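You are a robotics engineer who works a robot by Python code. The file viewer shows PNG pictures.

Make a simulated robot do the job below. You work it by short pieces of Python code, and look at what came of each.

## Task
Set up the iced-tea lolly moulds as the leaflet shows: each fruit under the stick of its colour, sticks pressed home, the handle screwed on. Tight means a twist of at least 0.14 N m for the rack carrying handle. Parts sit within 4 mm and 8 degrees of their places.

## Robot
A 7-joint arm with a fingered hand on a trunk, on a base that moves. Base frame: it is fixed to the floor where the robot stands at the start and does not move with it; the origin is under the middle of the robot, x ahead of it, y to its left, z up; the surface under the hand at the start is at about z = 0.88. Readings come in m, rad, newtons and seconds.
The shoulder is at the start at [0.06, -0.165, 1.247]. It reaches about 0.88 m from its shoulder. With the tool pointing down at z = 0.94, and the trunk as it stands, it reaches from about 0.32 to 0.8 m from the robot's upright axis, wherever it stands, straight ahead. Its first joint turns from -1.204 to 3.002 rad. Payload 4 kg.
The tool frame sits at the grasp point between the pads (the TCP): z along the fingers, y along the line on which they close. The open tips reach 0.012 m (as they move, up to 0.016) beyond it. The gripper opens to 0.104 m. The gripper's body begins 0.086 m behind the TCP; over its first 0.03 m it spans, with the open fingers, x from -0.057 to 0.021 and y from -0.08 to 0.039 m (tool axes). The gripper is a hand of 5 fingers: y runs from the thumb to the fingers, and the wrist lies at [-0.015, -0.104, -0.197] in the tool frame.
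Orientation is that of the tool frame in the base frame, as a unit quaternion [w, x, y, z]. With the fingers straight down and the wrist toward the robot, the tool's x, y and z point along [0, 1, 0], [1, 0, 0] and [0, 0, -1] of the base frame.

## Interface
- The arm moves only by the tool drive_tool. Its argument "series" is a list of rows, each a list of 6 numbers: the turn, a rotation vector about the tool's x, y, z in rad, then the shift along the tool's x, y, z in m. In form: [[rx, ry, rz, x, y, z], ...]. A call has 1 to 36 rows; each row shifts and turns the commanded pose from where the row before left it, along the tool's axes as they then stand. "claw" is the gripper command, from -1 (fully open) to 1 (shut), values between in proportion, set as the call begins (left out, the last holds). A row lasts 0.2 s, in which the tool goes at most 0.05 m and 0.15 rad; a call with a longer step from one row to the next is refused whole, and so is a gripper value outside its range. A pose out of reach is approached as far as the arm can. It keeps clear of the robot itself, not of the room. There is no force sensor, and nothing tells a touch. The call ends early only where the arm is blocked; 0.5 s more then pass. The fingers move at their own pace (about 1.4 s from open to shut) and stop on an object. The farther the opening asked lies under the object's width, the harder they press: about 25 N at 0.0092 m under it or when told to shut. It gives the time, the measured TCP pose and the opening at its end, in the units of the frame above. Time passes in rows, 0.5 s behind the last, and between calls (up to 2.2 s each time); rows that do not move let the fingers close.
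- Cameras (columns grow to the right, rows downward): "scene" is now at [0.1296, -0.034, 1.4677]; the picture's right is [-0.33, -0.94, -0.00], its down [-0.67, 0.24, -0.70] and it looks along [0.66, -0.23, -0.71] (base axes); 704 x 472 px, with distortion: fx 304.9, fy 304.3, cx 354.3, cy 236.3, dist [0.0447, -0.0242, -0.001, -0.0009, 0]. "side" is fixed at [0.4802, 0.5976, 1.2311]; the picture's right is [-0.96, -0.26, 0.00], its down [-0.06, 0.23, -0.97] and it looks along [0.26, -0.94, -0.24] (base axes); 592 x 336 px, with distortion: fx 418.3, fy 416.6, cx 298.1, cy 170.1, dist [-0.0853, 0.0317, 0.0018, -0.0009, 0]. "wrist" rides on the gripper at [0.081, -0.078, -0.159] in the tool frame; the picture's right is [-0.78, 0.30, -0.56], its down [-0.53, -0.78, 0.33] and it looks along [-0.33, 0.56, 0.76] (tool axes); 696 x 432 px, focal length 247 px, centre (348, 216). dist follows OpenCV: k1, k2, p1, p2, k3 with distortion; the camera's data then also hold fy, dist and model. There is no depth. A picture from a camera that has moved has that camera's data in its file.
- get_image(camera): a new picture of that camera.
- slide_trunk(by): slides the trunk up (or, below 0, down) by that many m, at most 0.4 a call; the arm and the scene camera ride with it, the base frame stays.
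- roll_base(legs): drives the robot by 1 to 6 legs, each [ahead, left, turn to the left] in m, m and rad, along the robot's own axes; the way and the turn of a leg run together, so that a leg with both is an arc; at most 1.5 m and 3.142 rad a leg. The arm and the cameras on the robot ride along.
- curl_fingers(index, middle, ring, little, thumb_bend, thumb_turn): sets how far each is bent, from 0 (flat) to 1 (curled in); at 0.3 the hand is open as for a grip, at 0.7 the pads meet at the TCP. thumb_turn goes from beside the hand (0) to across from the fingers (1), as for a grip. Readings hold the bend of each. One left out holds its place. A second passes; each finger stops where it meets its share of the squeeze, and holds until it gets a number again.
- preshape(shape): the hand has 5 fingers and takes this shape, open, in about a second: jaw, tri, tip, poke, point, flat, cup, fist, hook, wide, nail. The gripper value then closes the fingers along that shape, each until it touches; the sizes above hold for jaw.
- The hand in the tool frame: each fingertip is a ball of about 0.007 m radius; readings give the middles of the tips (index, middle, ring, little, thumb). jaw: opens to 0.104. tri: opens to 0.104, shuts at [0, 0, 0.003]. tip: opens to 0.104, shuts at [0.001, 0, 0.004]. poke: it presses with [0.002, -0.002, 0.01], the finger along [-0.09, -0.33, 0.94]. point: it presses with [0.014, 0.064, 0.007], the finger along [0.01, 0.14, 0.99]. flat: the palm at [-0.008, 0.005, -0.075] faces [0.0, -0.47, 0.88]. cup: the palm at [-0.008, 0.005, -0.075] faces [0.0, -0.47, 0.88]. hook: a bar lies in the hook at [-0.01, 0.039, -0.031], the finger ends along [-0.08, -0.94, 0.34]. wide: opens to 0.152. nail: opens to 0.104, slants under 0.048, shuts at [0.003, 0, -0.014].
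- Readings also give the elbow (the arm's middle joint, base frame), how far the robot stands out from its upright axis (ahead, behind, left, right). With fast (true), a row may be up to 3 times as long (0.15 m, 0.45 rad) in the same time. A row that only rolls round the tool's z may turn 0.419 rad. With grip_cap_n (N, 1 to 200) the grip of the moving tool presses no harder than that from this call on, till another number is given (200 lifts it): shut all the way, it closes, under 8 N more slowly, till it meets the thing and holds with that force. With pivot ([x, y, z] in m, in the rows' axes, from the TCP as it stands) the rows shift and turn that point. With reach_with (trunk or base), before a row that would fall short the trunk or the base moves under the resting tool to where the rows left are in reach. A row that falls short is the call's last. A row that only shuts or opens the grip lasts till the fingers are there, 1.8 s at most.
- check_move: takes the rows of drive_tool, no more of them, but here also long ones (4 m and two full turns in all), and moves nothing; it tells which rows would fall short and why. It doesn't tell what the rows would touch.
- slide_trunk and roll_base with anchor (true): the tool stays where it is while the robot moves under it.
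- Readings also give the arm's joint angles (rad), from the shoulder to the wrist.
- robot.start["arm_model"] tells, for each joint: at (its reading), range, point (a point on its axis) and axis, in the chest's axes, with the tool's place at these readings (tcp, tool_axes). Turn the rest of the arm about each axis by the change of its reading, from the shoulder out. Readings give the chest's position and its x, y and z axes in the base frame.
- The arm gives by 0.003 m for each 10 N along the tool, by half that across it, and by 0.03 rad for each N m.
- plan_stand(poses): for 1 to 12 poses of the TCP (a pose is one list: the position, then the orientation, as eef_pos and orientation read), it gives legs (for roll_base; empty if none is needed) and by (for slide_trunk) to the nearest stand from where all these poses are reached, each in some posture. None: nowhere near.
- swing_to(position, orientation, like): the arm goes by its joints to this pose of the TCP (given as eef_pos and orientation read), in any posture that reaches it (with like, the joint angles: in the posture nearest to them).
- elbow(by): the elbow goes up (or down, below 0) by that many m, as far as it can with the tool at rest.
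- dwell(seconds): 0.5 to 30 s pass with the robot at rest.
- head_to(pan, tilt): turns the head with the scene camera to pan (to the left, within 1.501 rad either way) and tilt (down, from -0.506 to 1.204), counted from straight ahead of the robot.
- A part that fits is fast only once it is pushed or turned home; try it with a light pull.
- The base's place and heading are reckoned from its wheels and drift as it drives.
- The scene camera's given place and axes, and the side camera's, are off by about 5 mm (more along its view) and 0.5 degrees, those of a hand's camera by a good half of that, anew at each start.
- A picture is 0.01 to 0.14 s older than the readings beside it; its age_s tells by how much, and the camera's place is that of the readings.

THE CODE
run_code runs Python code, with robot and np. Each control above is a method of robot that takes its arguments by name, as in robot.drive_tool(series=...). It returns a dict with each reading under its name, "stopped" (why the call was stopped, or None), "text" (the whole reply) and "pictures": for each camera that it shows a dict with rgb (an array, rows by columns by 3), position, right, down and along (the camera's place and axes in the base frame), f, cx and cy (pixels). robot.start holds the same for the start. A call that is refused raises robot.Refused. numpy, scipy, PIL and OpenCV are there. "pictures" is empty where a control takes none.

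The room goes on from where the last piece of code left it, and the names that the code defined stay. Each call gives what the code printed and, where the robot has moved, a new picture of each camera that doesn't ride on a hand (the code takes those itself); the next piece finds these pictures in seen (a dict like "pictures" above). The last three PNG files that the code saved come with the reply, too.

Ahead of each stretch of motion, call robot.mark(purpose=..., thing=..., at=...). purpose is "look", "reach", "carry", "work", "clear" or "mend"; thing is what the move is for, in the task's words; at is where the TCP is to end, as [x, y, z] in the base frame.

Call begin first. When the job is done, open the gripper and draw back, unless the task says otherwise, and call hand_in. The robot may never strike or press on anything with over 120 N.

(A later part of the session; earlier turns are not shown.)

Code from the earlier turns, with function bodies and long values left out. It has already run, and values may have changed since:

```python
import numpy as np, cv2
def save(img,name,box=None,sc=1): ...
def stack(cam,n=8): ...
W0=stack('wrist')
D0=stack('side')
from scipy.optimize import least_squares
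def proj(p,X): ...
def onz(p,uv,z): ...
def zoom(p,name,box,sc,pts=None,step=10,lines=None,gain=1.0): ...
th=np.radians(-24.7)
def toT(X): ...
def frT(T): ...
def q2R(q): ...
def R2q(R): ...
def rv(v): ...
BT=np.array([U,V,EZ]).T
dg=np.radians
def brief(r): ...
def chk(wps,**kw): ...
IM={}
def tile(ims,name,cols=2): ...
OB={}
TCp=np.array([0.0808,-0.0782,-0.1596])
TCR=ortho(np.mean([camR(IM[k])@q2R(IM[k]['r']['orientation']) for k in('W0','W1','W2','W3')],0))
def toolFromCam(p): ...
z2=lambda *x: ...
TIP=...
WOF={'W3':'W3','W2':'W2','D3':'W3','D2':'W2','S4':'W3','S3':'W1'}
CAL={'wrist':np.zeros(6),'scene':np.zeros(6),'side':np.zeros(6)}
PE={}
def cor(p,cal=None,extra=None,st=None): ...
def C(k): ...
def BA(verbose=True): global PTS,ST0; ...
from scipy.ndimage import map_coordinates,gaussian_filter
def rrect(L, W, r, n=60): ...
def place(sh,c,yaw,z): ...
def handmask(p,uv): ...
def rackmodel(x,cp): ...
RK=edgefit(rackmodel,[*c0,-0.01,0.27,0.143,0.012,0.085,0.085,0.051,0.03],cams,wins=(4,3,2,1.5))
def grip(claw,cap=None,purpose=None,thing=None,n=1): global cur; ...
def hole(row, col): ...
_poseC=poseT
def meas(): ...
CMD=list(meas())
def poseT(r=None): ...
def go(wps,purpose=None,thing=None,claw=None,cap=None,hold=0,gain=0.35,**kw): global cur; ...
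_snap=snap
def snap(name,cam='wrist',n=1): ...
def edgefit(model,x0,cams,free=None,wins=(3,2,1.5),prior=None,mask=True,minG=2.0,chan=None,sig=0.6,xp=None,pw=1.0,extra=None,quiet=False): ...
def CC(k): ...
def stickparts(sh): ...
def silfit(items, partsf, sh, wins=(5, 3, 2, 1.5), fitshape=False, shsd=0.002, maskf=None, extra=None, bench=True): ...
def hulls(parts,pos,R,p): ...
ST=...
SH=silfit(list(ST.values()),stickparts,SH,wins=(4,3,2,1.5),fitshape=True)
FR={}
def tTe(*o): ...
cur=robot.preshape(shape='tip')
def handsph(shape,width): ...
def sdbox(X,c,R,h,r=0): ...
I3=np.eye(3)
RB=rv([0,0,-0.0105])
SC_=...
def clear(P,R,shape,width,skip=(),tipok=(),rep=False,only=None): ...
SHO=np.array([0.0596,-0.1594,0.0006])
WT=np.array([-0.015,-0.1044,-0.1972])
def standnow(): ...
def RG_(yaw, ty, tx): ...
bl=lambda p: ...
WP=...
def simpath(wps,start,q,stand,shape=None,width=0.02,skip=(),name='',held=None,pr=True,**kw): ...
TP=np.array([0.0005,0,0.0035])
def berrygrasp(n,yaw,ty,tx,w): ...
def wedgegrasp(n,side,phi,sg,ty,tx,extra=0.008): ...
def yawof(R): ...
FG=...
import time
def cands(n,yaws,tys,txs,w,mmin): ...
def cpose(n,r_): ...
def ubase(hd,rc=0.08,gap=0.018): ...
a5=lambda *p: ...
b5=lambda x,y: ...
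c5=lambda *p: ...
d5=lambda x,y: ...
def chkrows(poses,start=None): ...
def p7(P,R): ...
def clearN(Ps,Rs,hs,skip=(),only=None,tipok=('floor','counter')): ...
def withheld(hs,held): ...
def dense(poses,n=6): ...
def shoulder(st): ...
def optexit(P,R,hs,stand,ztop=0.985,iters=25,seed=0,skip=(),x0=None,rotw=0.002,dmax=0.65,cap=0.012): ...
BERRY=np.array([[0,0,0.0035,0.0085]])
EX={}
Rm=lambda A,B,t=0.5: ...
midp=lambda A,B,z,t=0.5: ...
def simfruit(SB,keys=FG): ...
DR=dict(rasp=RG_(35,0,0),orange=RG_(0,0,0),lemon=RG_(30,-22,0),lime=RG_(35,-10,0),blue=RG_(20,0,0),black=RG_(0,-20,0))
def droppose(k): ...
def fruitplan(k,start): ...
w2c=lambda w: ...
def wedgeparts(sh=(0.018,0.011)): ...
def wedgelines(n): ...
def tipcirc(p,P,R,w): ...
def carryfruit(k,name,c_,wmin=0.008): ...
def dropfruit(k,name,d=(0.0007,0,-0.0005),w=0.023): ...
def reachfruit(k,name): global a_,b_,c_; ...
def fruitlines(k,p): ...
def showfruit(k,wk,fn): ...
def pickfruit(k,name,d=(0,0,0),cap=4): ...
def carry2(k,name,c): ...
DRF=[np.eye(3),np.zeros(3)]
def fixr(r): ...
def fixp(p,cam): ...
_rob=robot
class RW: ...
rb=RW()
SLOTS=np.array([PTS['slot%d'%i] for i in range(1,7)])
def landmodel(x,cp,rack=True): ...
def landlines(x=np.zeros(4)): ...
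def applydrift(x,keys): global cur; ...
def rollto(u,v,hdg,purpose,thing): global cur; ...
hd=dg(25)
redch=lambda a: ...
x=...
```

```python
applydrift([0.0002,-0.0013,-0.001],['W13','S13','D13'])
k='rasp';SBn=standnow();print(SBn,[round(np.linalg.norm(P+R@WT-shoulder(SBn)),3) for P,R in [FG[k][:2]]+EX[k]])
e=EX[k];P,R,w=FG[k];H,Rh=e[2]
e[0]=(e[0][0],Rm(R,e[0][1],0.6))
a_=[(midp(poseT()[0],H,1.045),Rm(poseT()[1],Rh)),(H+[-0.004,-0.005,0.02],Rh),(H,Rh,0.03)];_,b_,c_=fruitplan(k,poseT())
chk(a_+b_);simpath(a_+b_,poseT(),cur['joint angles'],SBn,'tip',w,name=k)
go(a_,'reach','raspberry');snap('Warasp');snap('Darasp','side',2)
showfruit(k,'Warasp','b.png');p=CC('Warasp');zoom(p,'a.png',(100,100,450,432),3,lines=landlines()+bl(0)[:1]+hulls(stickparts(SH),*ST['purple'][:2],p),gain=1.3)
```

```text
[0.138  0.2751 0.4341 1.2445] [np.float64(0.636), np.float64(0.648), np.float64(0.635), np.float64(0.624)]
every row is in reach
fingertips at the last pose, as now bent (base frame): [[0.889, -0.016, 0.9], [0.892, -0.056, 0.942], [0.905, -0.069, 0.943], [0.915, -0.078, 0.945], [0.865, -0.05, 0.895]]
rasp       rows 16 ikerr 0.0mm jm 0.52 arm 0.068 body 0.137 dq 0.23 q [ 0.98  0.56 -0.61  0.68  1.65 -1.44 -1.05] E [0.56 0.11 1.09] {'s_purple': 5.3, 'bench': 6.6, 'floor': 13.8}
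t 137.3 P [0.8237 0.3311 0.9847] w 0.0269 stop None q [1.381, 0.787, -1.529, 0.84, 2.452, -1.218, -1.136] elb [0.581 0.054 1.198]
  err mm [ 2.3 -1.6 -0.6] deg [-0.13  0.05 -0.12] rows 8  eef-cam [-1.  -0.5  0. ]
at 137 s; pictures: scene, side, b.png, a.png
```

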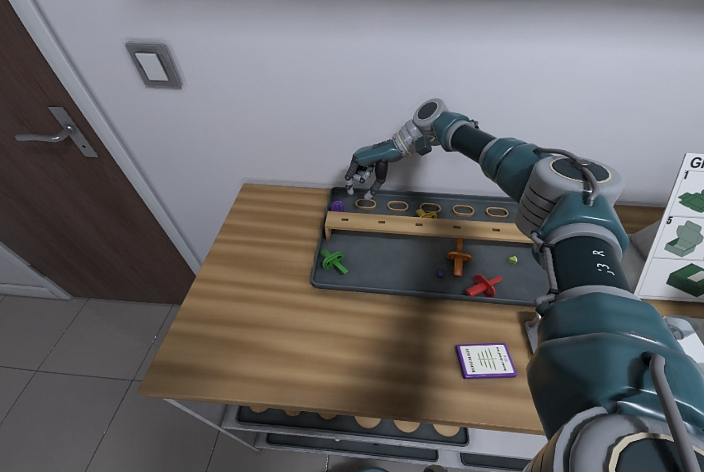

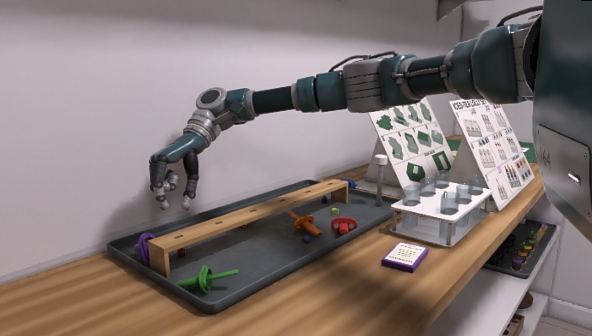

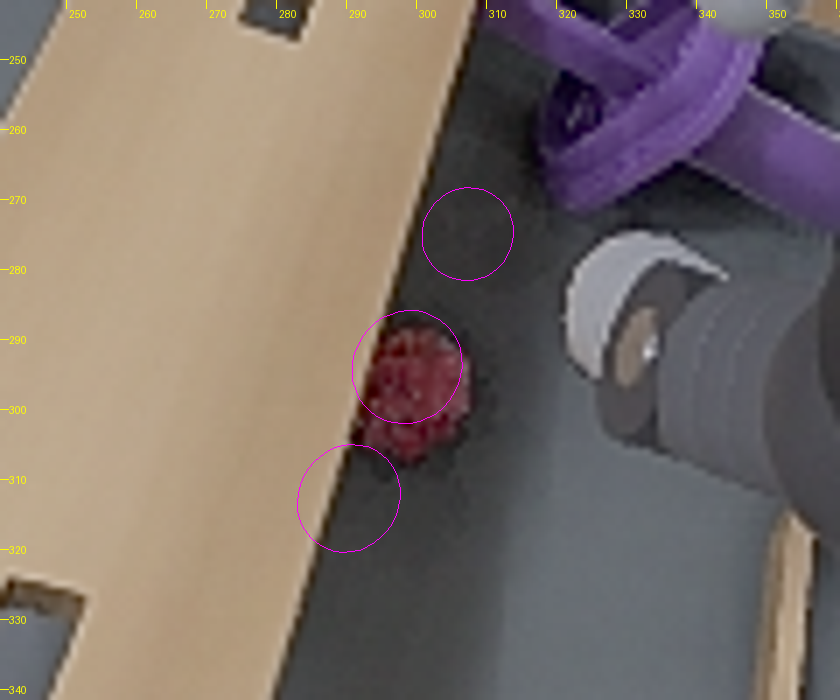

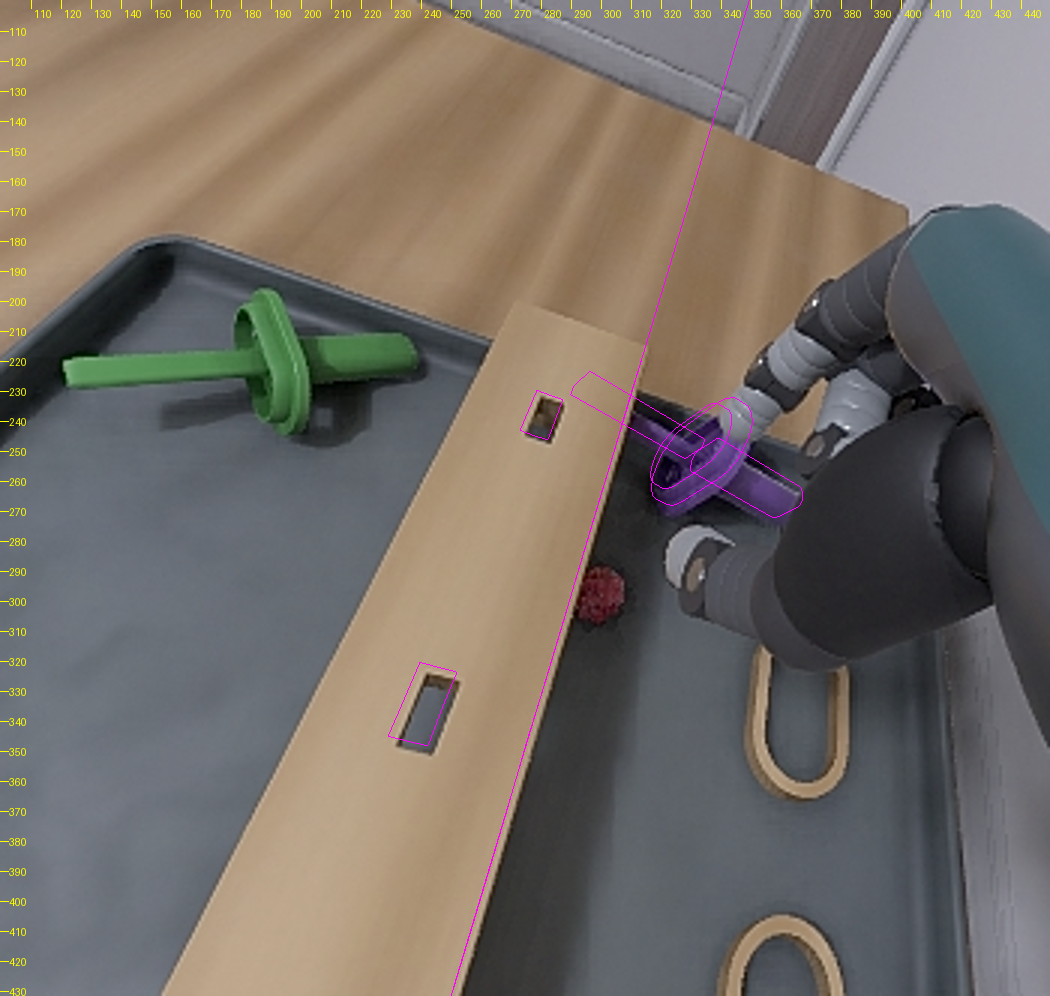

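```python
def landpts(L,cp):
    u0,v0,z,yw,pt=L[:5];rk=RK.copy();rk[:4]=L[5:9];Ps=[];Ns=[];us=[];po=[]
    sp,sn=rrect(0.0163,0.0087,0.0003,24);kp=np.abs(sn).max(1)>0.999
    for i in range(6):
        P,N=place((sp[kp],sn[kp]),np.array([u0,v0,0])+rv([0,0,yw])@[0,i*pt,0],yw,z);Ps.append(P);Ns.append(N);us.append(np.ones(len(P),bool));po.append(np.ones(len(P)))
    P,N,u_,p_=rackmodel(rk,cp);Ps.append(P[:120:2]);Ns.append(N[:120:2]);us.append(u_[:120:2]);po.append(p_[:120:2])
    return np.vstack(Ps),np.vstack(Ns),np.concatenate(us),np.concatenate(po)
def camof(k,cal,pe,st=None):
    P,R=IM[k]['pose'] if 'pose' in IM[k] else (lambda a:(toT(a[0]),BT.T@a[1]))(toolFromCam(IM[k]))
    P=P+pe[:3];R=rv(pe[3:])@R
    if st is not None: Q=rv([0,0,st[2]]);c0=np.array([0.68,0,0]);P=Q@(P-c0)+c0+[st[0],st[1],0];R=Q@R
    p=dict(IM[k]);Rb=BT@R;M=TCR@Rb.T;p.update(position=frT(P)+Rb@TCp,right=M[0],down=M[1],along=M[2]);return cor(p,cal)
def findedges(p,X,N,use,pol,w,g):
    Xb=frT(X);uv=proj(p,Xb);t2=proj(p,frT(X+1e-4*np.cross(N,[0,0,1.])))-uv;n2=np.c_[t2[:,1],-t2[:,0]];n2/=np.linalg.norm(n2,axis=1,keepdims=True)+1e-12
    dn=((proj(p,frT(X+1e-3*N))-uv)*n2).sum(1);n2*=np.sign(dn)[:,None]
    use=use&(uv[:,0]>4)&(uv[:,0]<691)&(uv[:,1]>4)&(uv[:,1]<427)&((Xb-p['position'])@p['along']>0.02)&handmask(p,uv)&(np.abs(dn)>0.3)
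    sN=np.arange(-w,w+.01,0.1);q=uv[:,None]+sN[None,:,None]*n2[:,None];smp=lambda q:map_coordinates(g,[q[...,1],q[...,0]],order=3,mode='nearest',prefilter=False)
    gr=(smp(q+.5*n2[:,None])-smp(q-.5*n2[:,None]))*pol[:,None];j=gr.argmax(1);use&=(j>0)&(j<len(sN)-1)&(gr.max(1)>5)
    return use,n2[use],(uv+sN[j][:,None]*n2)[use]
def calib(keys,groups,L0,wins=(5,3,2)):
    n=len(keys);ng=max(groups.values());x=np.r_[CAL['wrist'],L0,np.zeros(3*ng+6*n)];G={k:gaussian_filter(IM[k]['rgb'][...,0].astype(float),0.6) for k in keys}
    un=lambda x:(x[:6],x[6:15],x[15:15+3*ng].reshape(-1,3),x[15+3*ng:].reshape(-1,6))
    cam=lambda x,i:camof(keys[i],un(x)[0],un(x)[3][i],un(x)[2][groups[keys[i]]-1] if groups[keys[i]] else None)
    TT=[(IM[k]['r']['fingertips'][i],uv) for k,i,uv in TIP if k[0]=='W'];p0=dict(W0,position=TCp,right=TCR[0],down=TCR[1],along=TCR[2])
    from scipy.sparse import lil_matrix
    for w in wins:
        D=[findedges(cam(x,i),*landpts(un(x)[1],toT(cam(x,i)['position'])),w,G[k]) for i,k in enumerate(keys)]
        def f(x):
            cal,L,st,pe=un(x);X=frT(landpts(L,np.zeros(3))[0]);r=np.concatenate([((proj(cam(x,i),X[u_])-tq)*n2).sum(1) for i,(u_,n2,tq) in enumerate(D)]);fs=0.25*w
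            pc=cor(p0,cal);return np.r_[np.sign(r)*fs*np.sqrt(np.log1p((r/fs)**2))/0.6,np.concatenate([proj(pc,t)[0]-uv for t,uv in TT])/0.6,cal/np.r_[[.003]*3,[.005]*3],(st/[.005,.005,.01]).ravel(),(pe/np.r_[[.0005]*3,[.0015]*3]).ravel()]
        m=len(f(x));Sp=lil_matrix((m,len(x)),dtype=int);Sp[:,:15+3*ng]=1;o_=0
        for i,d in enumerate(D):
            c=15+3*ng+6*i;Sp[o_:o_+len(d[1]),c:c+6]=1;o_+=len(d[1]);Sp[m-6*n+6*i:m-6*n+6*i+6,c:c+6]=1
        from scipy.optimize._numdiff import approx_derivative,group_columns
        gr=group_columns(Sp);o=least_squares(f,x,jac=lambda x:approx_derivative(f,x,method='2-point',abs_step=1e-6,sparsity=(Sp,gr)).toarray(),x_scale=0.001,max_nfev=8);x=o.x
    cal,L,st,pe=un(x);print('cal',cal*1000,'sd',np.sqrt(np.diag(np.linalg.inv(o.jac.T@o.jac)))[:6]*1000,'\nL',L,'st',st*1000,'med',np.median(np.abs(o.fun[:o_]))*0.6)
    for k,d,e in zip(keys,D,pe): print(k,len(d[1]),(e*1000).round(1).tolist(),end=' | ')
    return cal,L,st,dict(zip(keys,pe))
keysA=['W1','W2','W3','W5','W7','W9','Wc2','Wc3','Wc4','Wc5','Wm5','Wh2','Wh3','Wh4','Wh5','W10','Wo1','Wf2orange','Walemon','Wf2lemon','W12'];keysB=['W13','Warasp']
L0=np.r_[SLOTS[5],-0.0105,0.0875,RK[:4]];t0=time.time()
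cal,L,stc,pes=calib(keysA+keysB,{**{k:0 for k in keysA},**{k:1 for k in keysB}},L0);print('\n',CAL['wrist']*1000,L0,time.time()-t0)
```

```text
cal [ 1.8004  1.369  -0.413  -1.0277  1.0085  3.742 ] sd [0.2567 0.2523 0.3399 0.7715 0.7858 0.6583] 
L [ 0.7682 -0.076   0.9444 -0.0099  0.0879  0.5047 -0.1539  0.9436 -0.0027] st [[-0.1539  0.5338  0.4491]] med 0.15678720983349098
W1 96 [-0.4, -0.0, -0.5, -0.3, 1.0, -0.8] | W2 64 [0.3, 0.5, -0.1, 0.8, -0.4, 0.9] | W3 32 [0.3, 0.4, 0.5, 0.4, 0.1, -0.6] | W5 10 [0.6, -0.2, -0.1, -0.0, -0.2, -0.0] | W7 58 [-0.5, 0.8, 0.4, 0.8, 0.6, 0.7] | W9 54 [0.2, 0.2, -0.1, -0.3, -0.5, 1.3] | Wc2 14 [0.3, 0.3, -0.1, 0.0, -0.1, -0.4] | Wc3 19 [-0.2, -0.2, 0.2, -0.0, 0.2, 0.1] | Wc4 23 [0.7, -0.9, -0.1, -0.3, -0.2, 0.4] | Wc5 16 [0.2, 0.4, 0.0, 0.1, -0.0, -0.4] | Wm5 48 [-0.2, -0.5, -0.4, -1.2, 0.3, 0.3] | Wh2 71 [-0.0, 0.3, -0.2, -0.2, 0.5, 0.2] | Wh3 61 [0.1, -0.3, -0.2, -0.2, 0.2, -0.4] | Wh4 84 [-0.4, 0.3, -0.4, 1.0, 0.3, 1.2] | Wh5 88 [0.1, -0.3, 0.3, 0.6, -0.9, -0.0] | W10 95 [-0.3, -0.9, -0.4, -1.0, 0.6, -1.0] | Wo1 52 [-0.2, -0.2, 0.2, -0.4, -0.1, 0.3] | Wf2orange 70 [-0.7, -0.2, 0.3, 0.2, 0.4, -1.1] | Walemon 38 [-0.6, -0.1, 0.6, 0.4, -0.0, 1.8] | Wf2lemon 58 [0.3, 0.8, 0.4, 1.1, 0.4, 0.0] | W12 103 [0.5, -0.1, -0.5, -1.8, 0.4, 0.5] | W13 70 [0.5, -0.5, 0.0, -0.5, -0.7, -1.3] | Warasp 32 [-0.5, 0.5, 0.3, 0.2, 0.3, -0.3] | 
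 [ 1.1076  1.204  -2.0889 -1.0321 -0.5448  5.8668] [ 0.7668 -0.0749  0.9456 -0.0105  0.0875  0.5042 -0.1536  0.9445  0.    ] 10.672430515289307
at 137 s; pictures: none, as the robot has not moved
```

```python
CAL['wrist']=cal;oldS=SLOTS.copy()
for k,pe in pes.items():
    P,R=IM[k]['pose'] if 'pose' in IM[k] else (lambda a:(toT(a[0]),BT.T@a[1]))(toolFromCam(IM[k]));IM[k]['pose']=(P+pe[:3],rv(pe[3:])@R);PE.pop(k,None)
SLOTS=np.array([np.array([L[0],L[1],L[2]])+rv([0,0,L[3]])@[0,(5-i)*L[4],0] for i in range(6)]);RK[:4]=L[5:9];print(SLOTS-oldS)
ZF=0.8868;ZR=0.9762
for cam,ks in(('side',['D0']),('scene',['S3'])):
    ob=[(k,SLOTS[i],OB['slot%d'%(i+1)][k],0.2) for k in ks for i in range(6)]
    for k in ks:
        for i in(0,1):
            for j in range(3):
                old=np.array([0.5042+(0.5-i)*0.084,-0.1536+(1-j)*0.0844,0.9445]);ob.append((k,hole(i,j)+[0,0,RK[2]],proj(C(k),frT(old))[0],0.2))
    for k,i,uv in TIP:
        if IM[k]['cam']==cam: P,R=IM[WOF[k]]['pose'];ob.append((k,P+R@IM[k]['r']['fingertips'][i],uv,0.6))
    c0=CAL[cam].copy();o=least_squares(lambda c:np.r_[np.concatenate([(proj(cor(IM[k],c,PE.get(k)),frT(X))[0]-uv)/sg for k,X,uv,sg in ob]),(c-c0)/0.004],c0,x_scale=0.001);CAL[cam]=o.x;print(cam,(o.x-c0)*1000,np.abs(o.fun).max())
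VW=dict(yellow=['Wc2','Wc3','Wc4'],red=['W1','W2','Wm5','Wh4','Wo1','W13','Wh5'],orange=['W1','W2','Wo1','W13','Wh5'],green=['Wm5','Warasp','W13','D0'],purple=['Wc4','Wc5','Wm5','Warasp'],blue=['W1','W2','W3','W5','Wc1','Wc2','S13'])
for k in ST: ST[k][3]=[CC(n) for n in VW[k]]
SH=silfit(list(ST.values()),stickparts,SH,wins=(4,3,2,1.5),fitshape=True);print(SH*1000)
for k,v in ST.items(): print(k,v[0],'h',v[1][:,2],'w',v[1][:,0],'low',[round(float((q@v[1].T+v[0])[:,2].min()),4) for q in stickparts(SH)])
FR['rasp']=tTe(('Wc4',(140.2,307.5)),('Wc5',(261.2,354)),('Warasp',(299.3,298)),('D0',(180.8,252)))
FR['black']=tTe(('Wc1',(282,383.3)),('W5',(195.8,349.2)),('Wc2',(374,413)),('D0',(324,199.3)),('Wh5',z2(750,281)))
FR['blue']=tTe(('W1',z2(123,112)),('Wm5',z2(632,699)),('Wo1',(226.2,234)),('W13',(245,273.5)))
for o in ([('Wm5',(422.5,349.7)),('Wh4',(315.5,167.8)),('W3',(40,371)),('W2',(212,157.6)),('W1',(182.5,104.3))],[('Wm5',(431,348.2)),('Wh4',(325.5,169.5)),('W3',(82,362)),('W2',(224.8,162)),('W1',(193.3,107.8))],[('Wm5',(429.5,360.3)),('Wh4',(321,177.5)),('W3',(57.5,391)),('W1',(187,112.8))]): tTe(*o)
for k,uv in(('Warasp',[(314.5,215),(252,431),(281.3,333)]),('Wc5',[(160,337),(290,386)]),('W5',[(170,344.5),(240,371)])): print(k,toT(onz(CC(k),uv,0.9444))[:,:2].round(4).tolist())
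```

```text
[[ 0.0012  0.0008 -0.0006]
 [ 0.0017  0.0006 -0.0009]
 [ 0.0016  0.0005 -0.0013]
 [ 0.0018 -0.0002 -0.0013]
 [ 0.0016 -0.0004 -0.0012]
 [ 0.0014 -0.001  -0.0012]]
side [-1.6667  1.6805 -1.2249 -1.3051 -0.7355 -0.3555] 0.9627418269022314
scene [ 0.9962  0.3018 -0.2296 -0.6628  1.8152 -0.9959] 2.3583262121222033
n [170, 127, 95, 118, 194, 101, 114, 93, 131, 88, 85, 162, 125, 92, 75, 136, 133, 80, 98, 180, 124, 47, 39, 54, 48, 41, 56, 53, 32, 68] med 0.33
[18.6566  9.6965 49.9244 55.2855 33.7762  5.3764 44.7072 25.8238  4.1112 12.1281  4.1481 50.8718  4.4062]
yellow [0.8311 0.1548 0.9048] h [ 0.8602  0.4372 -0.2626] w [ 0.452  -0.892  -0.0046] low [0.8876, 0.8872, 0.8923, 0.9028]
red [0.6422 0.0478 0.9028] h [-0.5504  0.8245  0.1313] w [ 0.8316  0.5554 -0.002 ] low [0.8987, 0.8861, 0.8895, 0.8941]
orange [0.717  0.0923 0.9041] h [-0.9579  0.1206 -0.2604] w [0.0907 0.9881 0.1239] low [0.8863, 0.8853, 0.8905, 0.9015]
green [0.6781 0.3803 0.9043] h [ 0.7213  0.6436 -0.2561] w [ 0.6735 -0.738   0.0422] low [0.8871, 0.8863, 0.8914, 0.9021]
purple [0.8299 0.3891 0.9128] h [ 0.9413  0.0168 -0.3371] w [0.336  0.0478 0.9406] low [0.8879, 0.8852, 0.8918, 0.9071]
blue [ 0.8175 -0.2258  0.8975] h [ 0.0191 -0.9813 -0.1914] w [-0.997  -0.0331  0.0706] low [0.8833, 0.8793, 0.8842, 0.8952]
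[0.8092 0.337  0.8934] [[0.8, -0.4], [0.4, -0.3], [-0.2, -0.8], [0.2, 0.1]]
[ 0.7928 -0.0861  0.8928] [[0.0, 0.3], [-1.1, 0.6], [-1.0, 0.6], [-0.1, 0.7], [1.4, -0.9]]
[0.6712 0.1369 0.8928] [[0.0, 0.2], [0.2, -0.1], [0.4, -0.9], [-0.5, -0.4]]
[ 0.7247 -0.0238  0.8992] [[0.6, 0.6], [-0.1, 0.0], [0.4, -1.7], [-0.3, -0.2], [0.1, 0.1]]
[ 0.7331 -0.0392  0.8987] [[0.3, -0.1], [0.1, 0.3], [-0.9, -0.5], [0.1, 0.1], [-0.1, -0.1]]
[ 0.7156 -0.0391  0.8977] [[-0.1, 0.1], [0.3, 0.1], [-1.6, 0.0], [0.2, -0.0]]
Warasp [[0.7966, 0.4066], [0.7959, 0.2287], [0.7968, 0.2833]]
Wc5 [[0.7986, 0.4017], [0.7975, 0.3165]]
W5 [[0.7946, -0.0479], [0.7929, -0.0914]]
at 137 s; pictures: none, as the robot has not moved
```

```python
ZF=0.8866
SC_['bench']=lambda X:sdbox(X,np.array([0.7705,0.1437,0.941]),RB,[0.0252,0.2635,0.0035])
SC_['legs']=lambda X:np.minimum(sdbox(X,np.array([0.7678,-0.1168,0.914]),RB,[0.025,0.0035,0.03]),sdbox(X,np.array([0.7732,0.4035,0.914]),RB,[0.025,0.0035,0.03]))
SC_['counter']=lambda X:sdbox(X,np.array([0.68,-0.4,0.44]),I3,[0.297,1.09,0.4425])
WP['lime']=(np.array([0.7245,-0.0238]),-91.)
def optberry(n,yaws,tys,txs,w):
    o=[]
    for yaw in yaws:
        for ty in tys:
            for tx in txs:
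                P,R,_=berrygrasp(n,yaw,ty,tx,w);m=min(min(clear(P,R,'tip',w,tipok=('floor','counter')).values()),min(clear(P,R,'tip',0.013,tipok=('floor','counter')).values()));dz=(P+R@TP-FR[n])[2]
                d=np.linalg.norm(P+R@WT-shoulder(standnow()));o.append((m-0.8*dz-max(0,d-0.646),m,dz,d,yaw,ty,tx))
    o=np.array(o);print(o[np.argsort(-o[:,0])][:6])
optberry('rasp',range(60,96,5),range(15,41,4),(-9,-6,-3,0),0.025)
optberry('black',range(-68,-49,3),range(-58,-43,3),(-3,0,3),0.025)
```

```text
[[ 0.005   0.0084  0.0042  0.6437 80.     23.     -9.    ]
 [ 0.0043  0.0068  0.0032  0.6451 65.     35.     -6.    ]
 [ 0.0042  0.0075  0.0042  0.6446 75.     27.     -9.    ]
 [ 0.0039  0.0073  0.0042  0.6446 70.     31.     -9.    ]
 [ 0.0039  0.0063  0.003   0.6304 80.     19.     -6.    ]
 [ 0.0038  0.007   0.0041  0.6421 85.     19.     -9.    ]]
[[  0.0043   0.006    0.0022   0.6454 -59.     -52.       0.    ]
 [  0.004    0.0058   0.0022   0.6368 -56.     -52.       0.    ]
 [  0.0037   0.0055   0.0022   0.6444 -56.     -55.       0.    ]
 [  0.0037   0.0055   0.0022   0.6354 -53.     -55.       0.    ]
 [  0.0034   0.0051   0.0022   0.6433 -59.     -52.      -3.    ]
 [  0.0033   0.0058   0.0032   0.6392 -56.     -52.       3.    ]]
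at 137 s; pictures: none, as the robot has not moved
```

```python
k='rasp';FG[k]=berrygrasp(k,80,19.5,-5,0.025);P,R,w=FG[k];SBn=standnow()
EX[k]=[(P+[0.004,-0.005,0.012],R),(P+[0.011,-0.007,0.045],rv([0.05,-0.03,0])@R),(P+[0.013,-0.005,0.086],rv([0.06,-0.06,0])@R)]
_,b_,c_=fruitplan(k,poseT());simpath(b_,poseT(),cur['joint angles'],SBn,'tip',w,name=k);simpath(c_,(P,R),cur['joint angles'],SBn,'tip',0.015,held=BERRY);chk(b_)
go(b_,'reach','raspberry',claw=w2c(0.0235));print(cur['fingertips']);snap('Wbrasp');snap('Dbrasp','side',2)
p=CC('Wbrasp');tile([zoom(p,None,(280,200,400,320),7,lines=fruitlines(k,p),gain=1.6),zoom(CC('Dbrasp'),None,(120,170,240,290),7,gain=1.6)],'a.png')
```

```text
rasp       rows 8 ikerr 0.0mm jm 0.60 arm 0.068 body 0.141 dq 0.25 q [ 1.01  0.59 -0.75  0.71  1.73 -1.4  -1.01] E [0.57 0.1  1.1 ] {'s_purple': 5.5, 'bench': 6.9, 'floor': 14.4}
           rows 22 ikerr 0.0mm jm 0.19 arm 0.069 body 0.132 dq 0.24 q [ 1.3   2.35 -1.7   2.08  2.05 -0.66 -0.76] E [ 0.17 -0.16  1.3 ] {'cups': 1.5, 's_purple': 6.1, 'bench': 7.4}
every row is in reach
fingertips at the last pose, as now bent (base frame): [[0.889, -0.016, 0.897], [0.894, -0.055, 0.941], [0.906, -0.067, 0.942], [0.917, -0.076, 0.944], [0.865, -0.051, 0.894]]
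t 139.2 P [0.8136 0.3365 0.9006] w 0.0255 stop None q [1.269, 0.684, -1.539, 0.719, 2.375, -1.187, -1.115] elb [0.583 0.085 1.163]
  err mm [ 2.9 -1.2  0.7] deg [ 0.07  0.   -0.19] rows 8  eef-cam [-0.1  2.4  1.4]
[[0.0011, 0.0196, 0.0046], [-0.0085, -0.0033, -0.0466], [-0.0247, -0.0074, -0.0551], [-0.0373, -0.0079, -0.062], [-0.0005, -0.0204, 0.0031]]
at 139 s; pictures: scene, side, a.png
```

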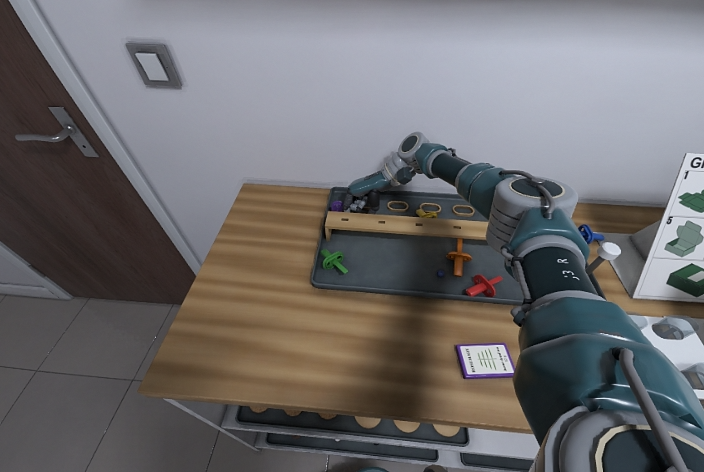

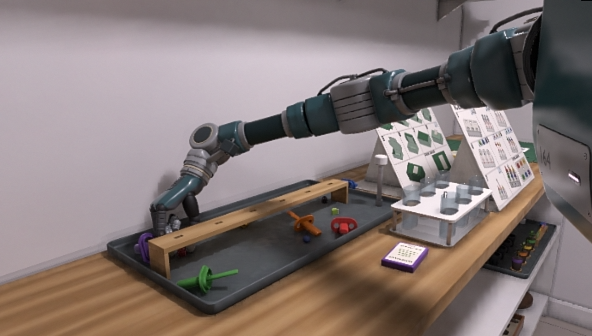

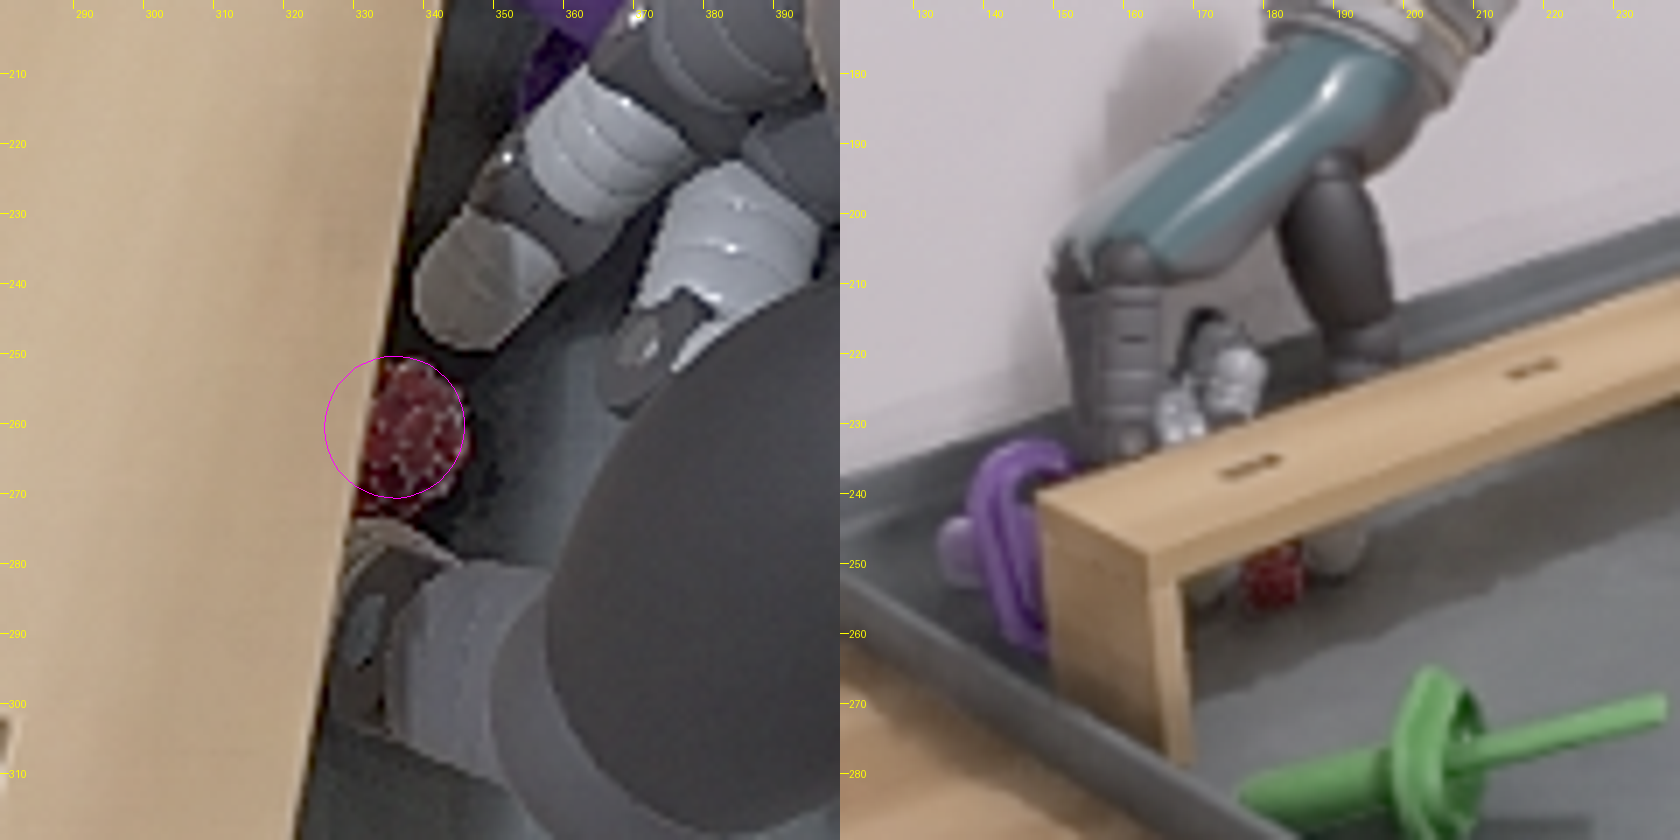

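```python
def sync(g=1.0):
    P,R=meas();CMD[0]=CMD[0]+g*(P-CMD[0]);CMD[1]=Rm(CMD[1],R,g)
def gap(r=None):
    t=np.array((r or cur)['fingertips']);return round(t[0,1]-t[4,1]-0.0143,4)
sync(0.9);go([(FG[k][0]+[0,-0.0005,-0.0003],FG[k][1])],'reach','raspberry')
grip(1,4,'reach','raspberry');snap('Wgrasp');print(gap())
if gap()>0.009:
    go(c_[:2],'carry','raspberry');print(gap());snap('Wf1rasp')
    tile([zoom(CC(n),None,(290,210,390,310),7,gain=1.6) for n in('Wgrasp','Wf1rasp')],'b.png')
    if gap()>0.009: carry2(k,'raspberry',c_[2:])
```

```text
t 139.8 P [0.8107 0.3368 0.8995] w 0.0246 stop None q [1.269, 0.691, -1.539, 0.738, 2.372, -1.176, -1.107] elb [0.584 0.081 1.165]
  err mm [0.1 1.1 0.9] deg [ 0.1  -0.09 -0.11] rows 1  eef-cam [-0.3 -0.4 -0.7]
t 141.1 P [0.8096 0.3368 0.8992] w 0.0133 stop None q [1.267, 0.695, -1.539, 0.745, 2.372, -1.175, -1.105] elb [0.583 0.081 1.162]
  tips [[0.001, 0.0143, 0.0035], [-0.0096, -0.0026, -0.0498], [-0.0254, -0.0075, -0.0602], [-0.0364, -0.0078, -0.0651], [0.0008, -0.0118, 0.0026]] [0.64, 0.95, 0.97, 0.98, 0.66, 1.0]
0.0118
t 142.5 P [0.8187 0.3299 0.9432] w 0.01 stop None q [1.34, 0.756, -1.559, 0.806, 2.417, -1.189, -1.105] elb [0.579 0.064 1.181]
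  err mm [-2.1  0.4 -1.1] deg [-0.04 -0.08  0.12] rows 5  eef-cam [-2.  -0.   0.3]
0.0131
t 147.1 P [ 0.5471 -0.0699  0.9942] w 0.0085 stop None q [1.51, 2.379, -1.712, 2.105, 1.874, -0.827, -0.623] elb [ 0.153 -0.169  1.253]
  err mm [-0.2  0.4 -0.1] deg [ 0.02 -0.17  0.09] rows 18  eef-cam [ 0.3 -0.4 -0.4]
[[0.0007, 0.0139, 0.004], [-0.0091, -0.0028, -0.0541], [-0.0255, -0.0064, -0.0607], [-0.0369, -0.0067, -0.0658], [0.0008, -0.0135, 0.0036]]
at 147 s; pictures: scene, side, b.png, a.png
```

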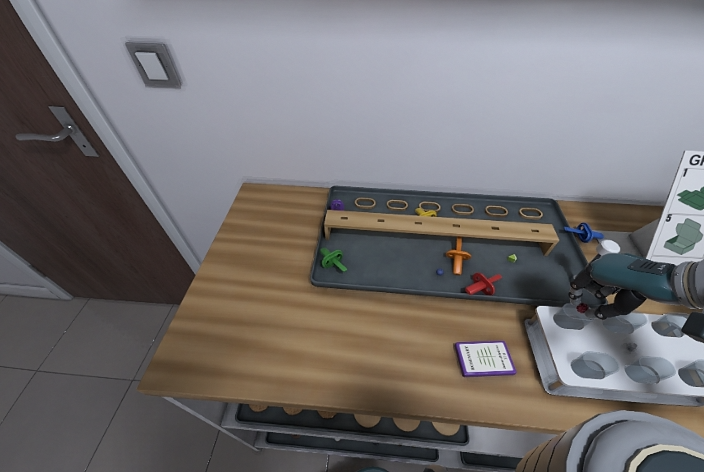

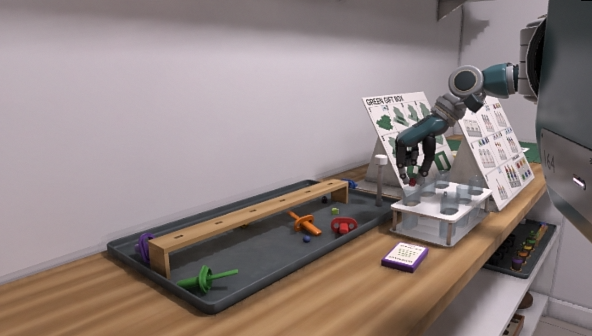

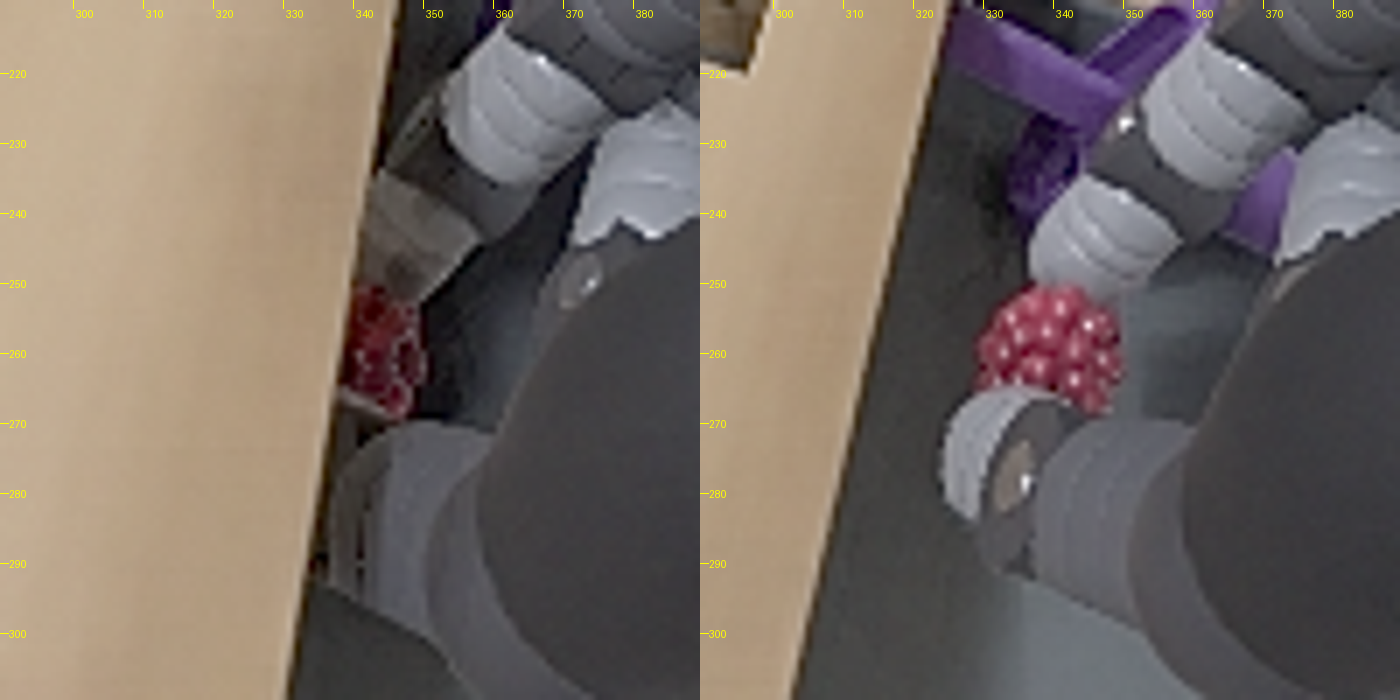

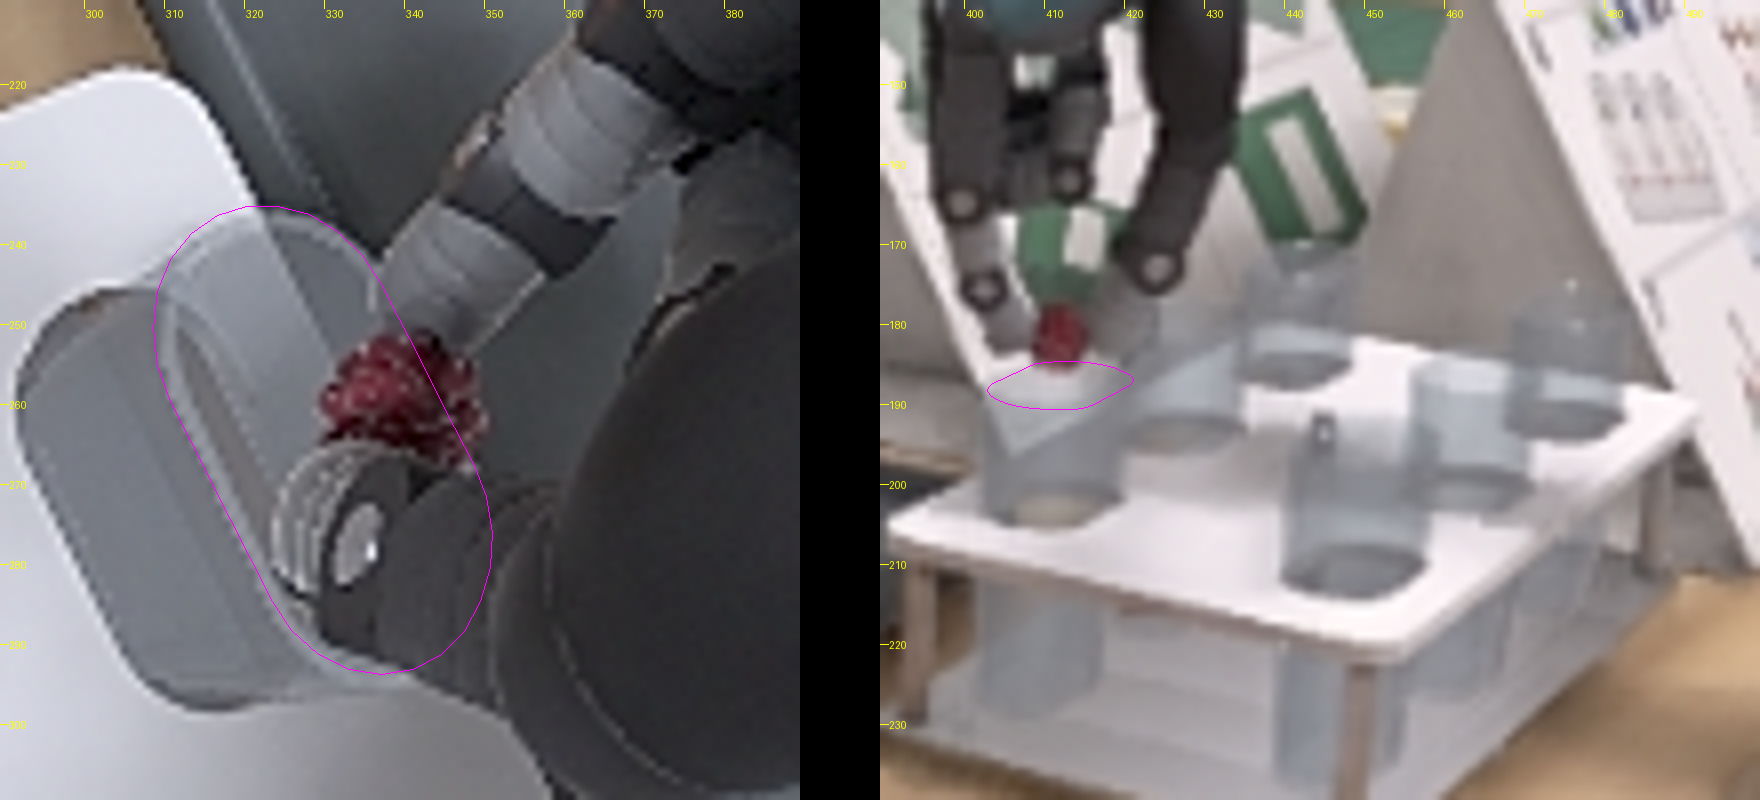

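```python
dropfruit('rasp','raspberry',d=(0.0007,0,-0.001),w=0.024)
for a,b in(((68,47),(124,41)),((81,84),(140,87)),((118,88),(182,88))): tTe(('S0',a),('S13',b))
for kk,uv in(('Warasp',[(402,168),(405,195)]),('Wc5',[(3,61),(100,108),(230,181)]),('Wc4',[(2,37),(70,78),(140,125)]),('W13',[(340,44),(350,85)])): print(kk,toT(onz(CC(kk),uv,0.8825))[:,:2].round(4).tolist())
k='black';FG[k]=berrygrasp(k,-57,-52,0,0.024);P,R,w=FG[k];SBn=standnow()
EX[k]=optexit(P,R,withheld(handsph('tip',w),np.array([[0,0,0.0045,0.008]])),SBn,iters=22,x0=np.ravel([[1.2,0,0.9,-1.0,-0.6,0.2],[3.0,-0.2,4.0,-1.2,-0.8,1.0],[2.8,-0.3,8.7,-1.2,-0.6,1.4]]),dmax=0.646,rotw=0.006)
for Pq,Rq in [(P,R)]+EX[k]: print(Pq,clear(Pq,Rq,'tip',w,rep=True,tipok=('floor','counter')),np.linalg.norm(Pq+Rq@WT-shoulder(SBn)))
H,Rh=EX[k][2];P0,R0_=poseT()
a_=[(P0+[0,0,0.035],R0_,0.03),([0.66,-0.06,1.05],Rm(R0_,Rh,0.3)),([0.76,-0.075,1.035],Rm(R0_,Rh,0.75)),(H+[-0.008,0,0.018],Rh),(H,Rh,0.03)];_,b_,c_=fruitplan(k,poseT())
simpath(a_+b_,poseT(),cur['joint angles'],SBn,'tip',w,name=k);chk(a_+b_)
```

```text
t 147.7 P [ 0.5478 -0.071   0.9904] w 0.0083 stop None q [1.511, 2.375, -1.726, 2.1, 1.871, -0.817, -0.628] elb [ 0.154 -0.17   1.253]
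  err mm [-0.3 -0.4  0.3] deg [-0.01 -0.24  0.19] rows 2  eef-cam [ 0.2 -1.1  1.1]
t 149.2 P [ 0.5487 -0.0709  0.9905] w 0.023 stop None q [1.511, 2.374, -1.728, 2.1, 1.869, -0.815, -0.627] elb [ 0.153 -0.169  1.252]
  tips [[-0.0002, 0.0191, 0.004], [-0.0087, -0.0034, -0.0489], [-0.0252, -0.0059, -0.0571], [-0.0376, -0.0071, -0.0623], [0.001, -0.0198, 0.003]] [0.59, 0.94, 0.96, 0.97, 0.6, 1.0]
[0.9703 0.8442 1.2396] [[0.0, 0.1], [-0.0, -0.2]]
[0.9323 0.8307 1.1613] [[-0.0, 0.2], [0.0, -0.3]]
[0.9673 0.7586 1.1444] [[0.1, -1.0], [-0.1, 1.2]]
Warasp [[0.9566, 0.6836], [0.9579, 0.5932]]
Wc5 [[0.9569, 0.6774], [0.9585, 0.5901], [0.9494, 0.4458]]
Wc4 [[0.9563, 0.561], [0.9544, 0.5069], [0.9476, 0.4405]]
W13 [[0.953, 0.6805], [0.9518, 0.5501]]
exit min 7.8 mm [[1.4, 0.1, 0.7, -0.7, -0.5, 0.3], [3.3, 0.4, 4.5, -0.7, -0.9, 0.8], [2.9, 0.2, 8.8, -0.8, -0.7, 1.0]]
[ 0.7949 -0.0848  0.8976] {'bench': np.float64(6.0), 'floor': np.float64(6.2), 'legs': np.float64(8.2), 'counter': np.float64(10.3), 'rings': np.float64(15.9)} 0.641241656849834
[ 0.8087 -0.0833  0.9047] {'bench': np.float64(14.0), 'floor': np.float64(14.4), 'wall': np.float64(17.7), 'counter': np.float64(18.5), 'rim': np.float64(18.8)} 0.6425799939617668
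[ 0.8279 -0.0805  0.943 ] {'wall': np.float64(10.3), 'bench': np.float64(13.3), 'legs': np.float64(41.0), 'rings': np.float64(45.2), 'floor': np.float64(52.2)} 0.6349702136755675
[ 0.8239 -0.0823  0.9854] {'wall': np.float64(17.7), 'bench': np.float64(33.0), 'legs': np.float64(52.6), 'rings': np.float64(85.3), 'rim': np.float64(93.6)} 0.6191594360981765
black      rows 24 ikerr 0.0mm jm 0.09 arm 0.060 body 0.131 dq 0.34 q [ 1.1   0.81 -1.32  0.61  0.54 -1.77  0.95] E [0.56 0.04 1.13] {'bench': 6.0, 'floor': 6.2, 'cups': 7.6}
every row is in reach
fingertips at the last pose, as now bent (base frame): [[0.685, -0.429, 0.895], [0.719, -0.402, 0.934], [0.714, -0.4, 0.952], [0.712, -0.399, 0.965], [0.681, -0.391, 0.895]]
at 149 s; pictures: scene, side, a.png
```

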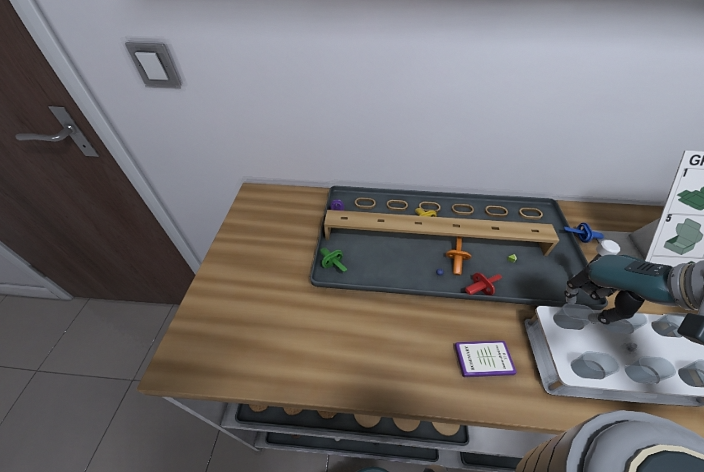

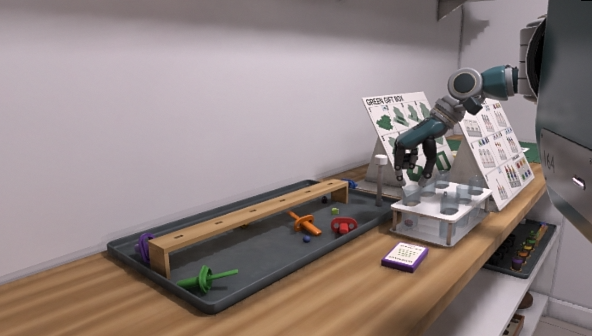

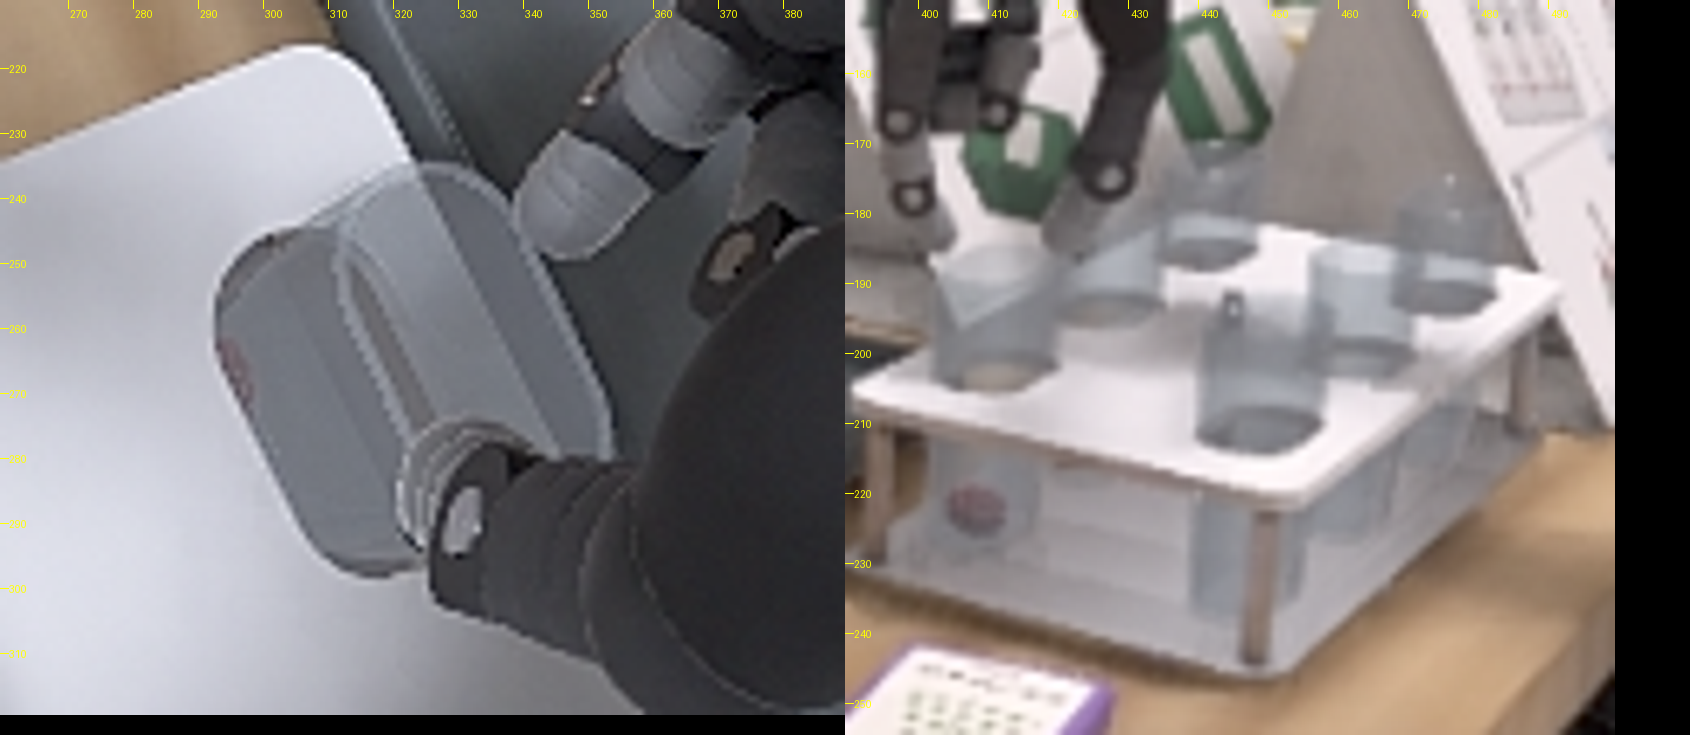

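```python
import inspect
print(k)
for nm,w in (('a',a_),('b',b_),('c',c_)):
    print(nm)
    for x in w: print(np.round(x[0],4), np.round(yawof(x[1]),1), x[2:] )
print(FG['black'])
```

```text
black
a
[ 0.5478 -0.0702  1.0246] 35.1 (0.03,)
[ 0.66 -0.06  1.05] 9.2 ()
[ 0.76  -0.075  1.035] -30.6 ()
[ 0.8159 -0.0823  1.0034] -51.0 ()
[ 0.8239 -0.0823  0.9854] -51.0 (0.03,)
b
[ 0.8279 -0.0805  0.943 ] -52.3 (0.02,)
[ 0.8087 -0.0833  0.9047] -55.5 (0.014,)
[ 0.7949 -0.0848  0.8976] -57.0 (0.007,)
c
[ 0.8087 -0.0833  0.9047] -55.5 (0.008,)
[ 0.8279 -0.0805  0.943 ] -52.3 (0.02,)
[ 0.8239 -0.0823  0.9854] -51.0 (0.03,)
[ 0.7697 -0.1057  1.035 ] -36.4 ()
[ 0.607  -0.1758  1.05  ] -7.7 ()
[ 0.4625 -0.2381  1.0155] 0.0 ()
[ 0.4625 -0.2381  0.9905] 0.0 (0.018,)
(array([ 0.7949, -0.0848,  0.8976]), array([[ 0.5163,  0.5446, -0.6609],
       [ 0.3353, -0.8387, -0.4292],
       [-0.788 ,  0.    , -0.6157]]), 0.024)
at 149 s; pictures: none, as the robot has not moved
```

```python
go(a_,'reach','blackberry',claw=w2c(FG[k][2]-0.001));snap('Wa'+k);showfruit(k,'Wa'+k,'b.png')
save(IM['Wa'+k]['rgb'],'a.png') if False else None
```

```text
t 153.9 P [ 0.8237 -0.0832  0.9853] w 0.0224 stop None q [1.164, 0.922, -1.227, 0.887, 0.34, -1.909, 0.878] elb [0.556 0.005 1.161]
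  err mm [-0.3 -1.  -0.7] deg [-0.15  0.17 -0.16] rows 17  eef-cam [0.4 0.2 1.2]
at 154 s; pictures: scene, side, b.png
```

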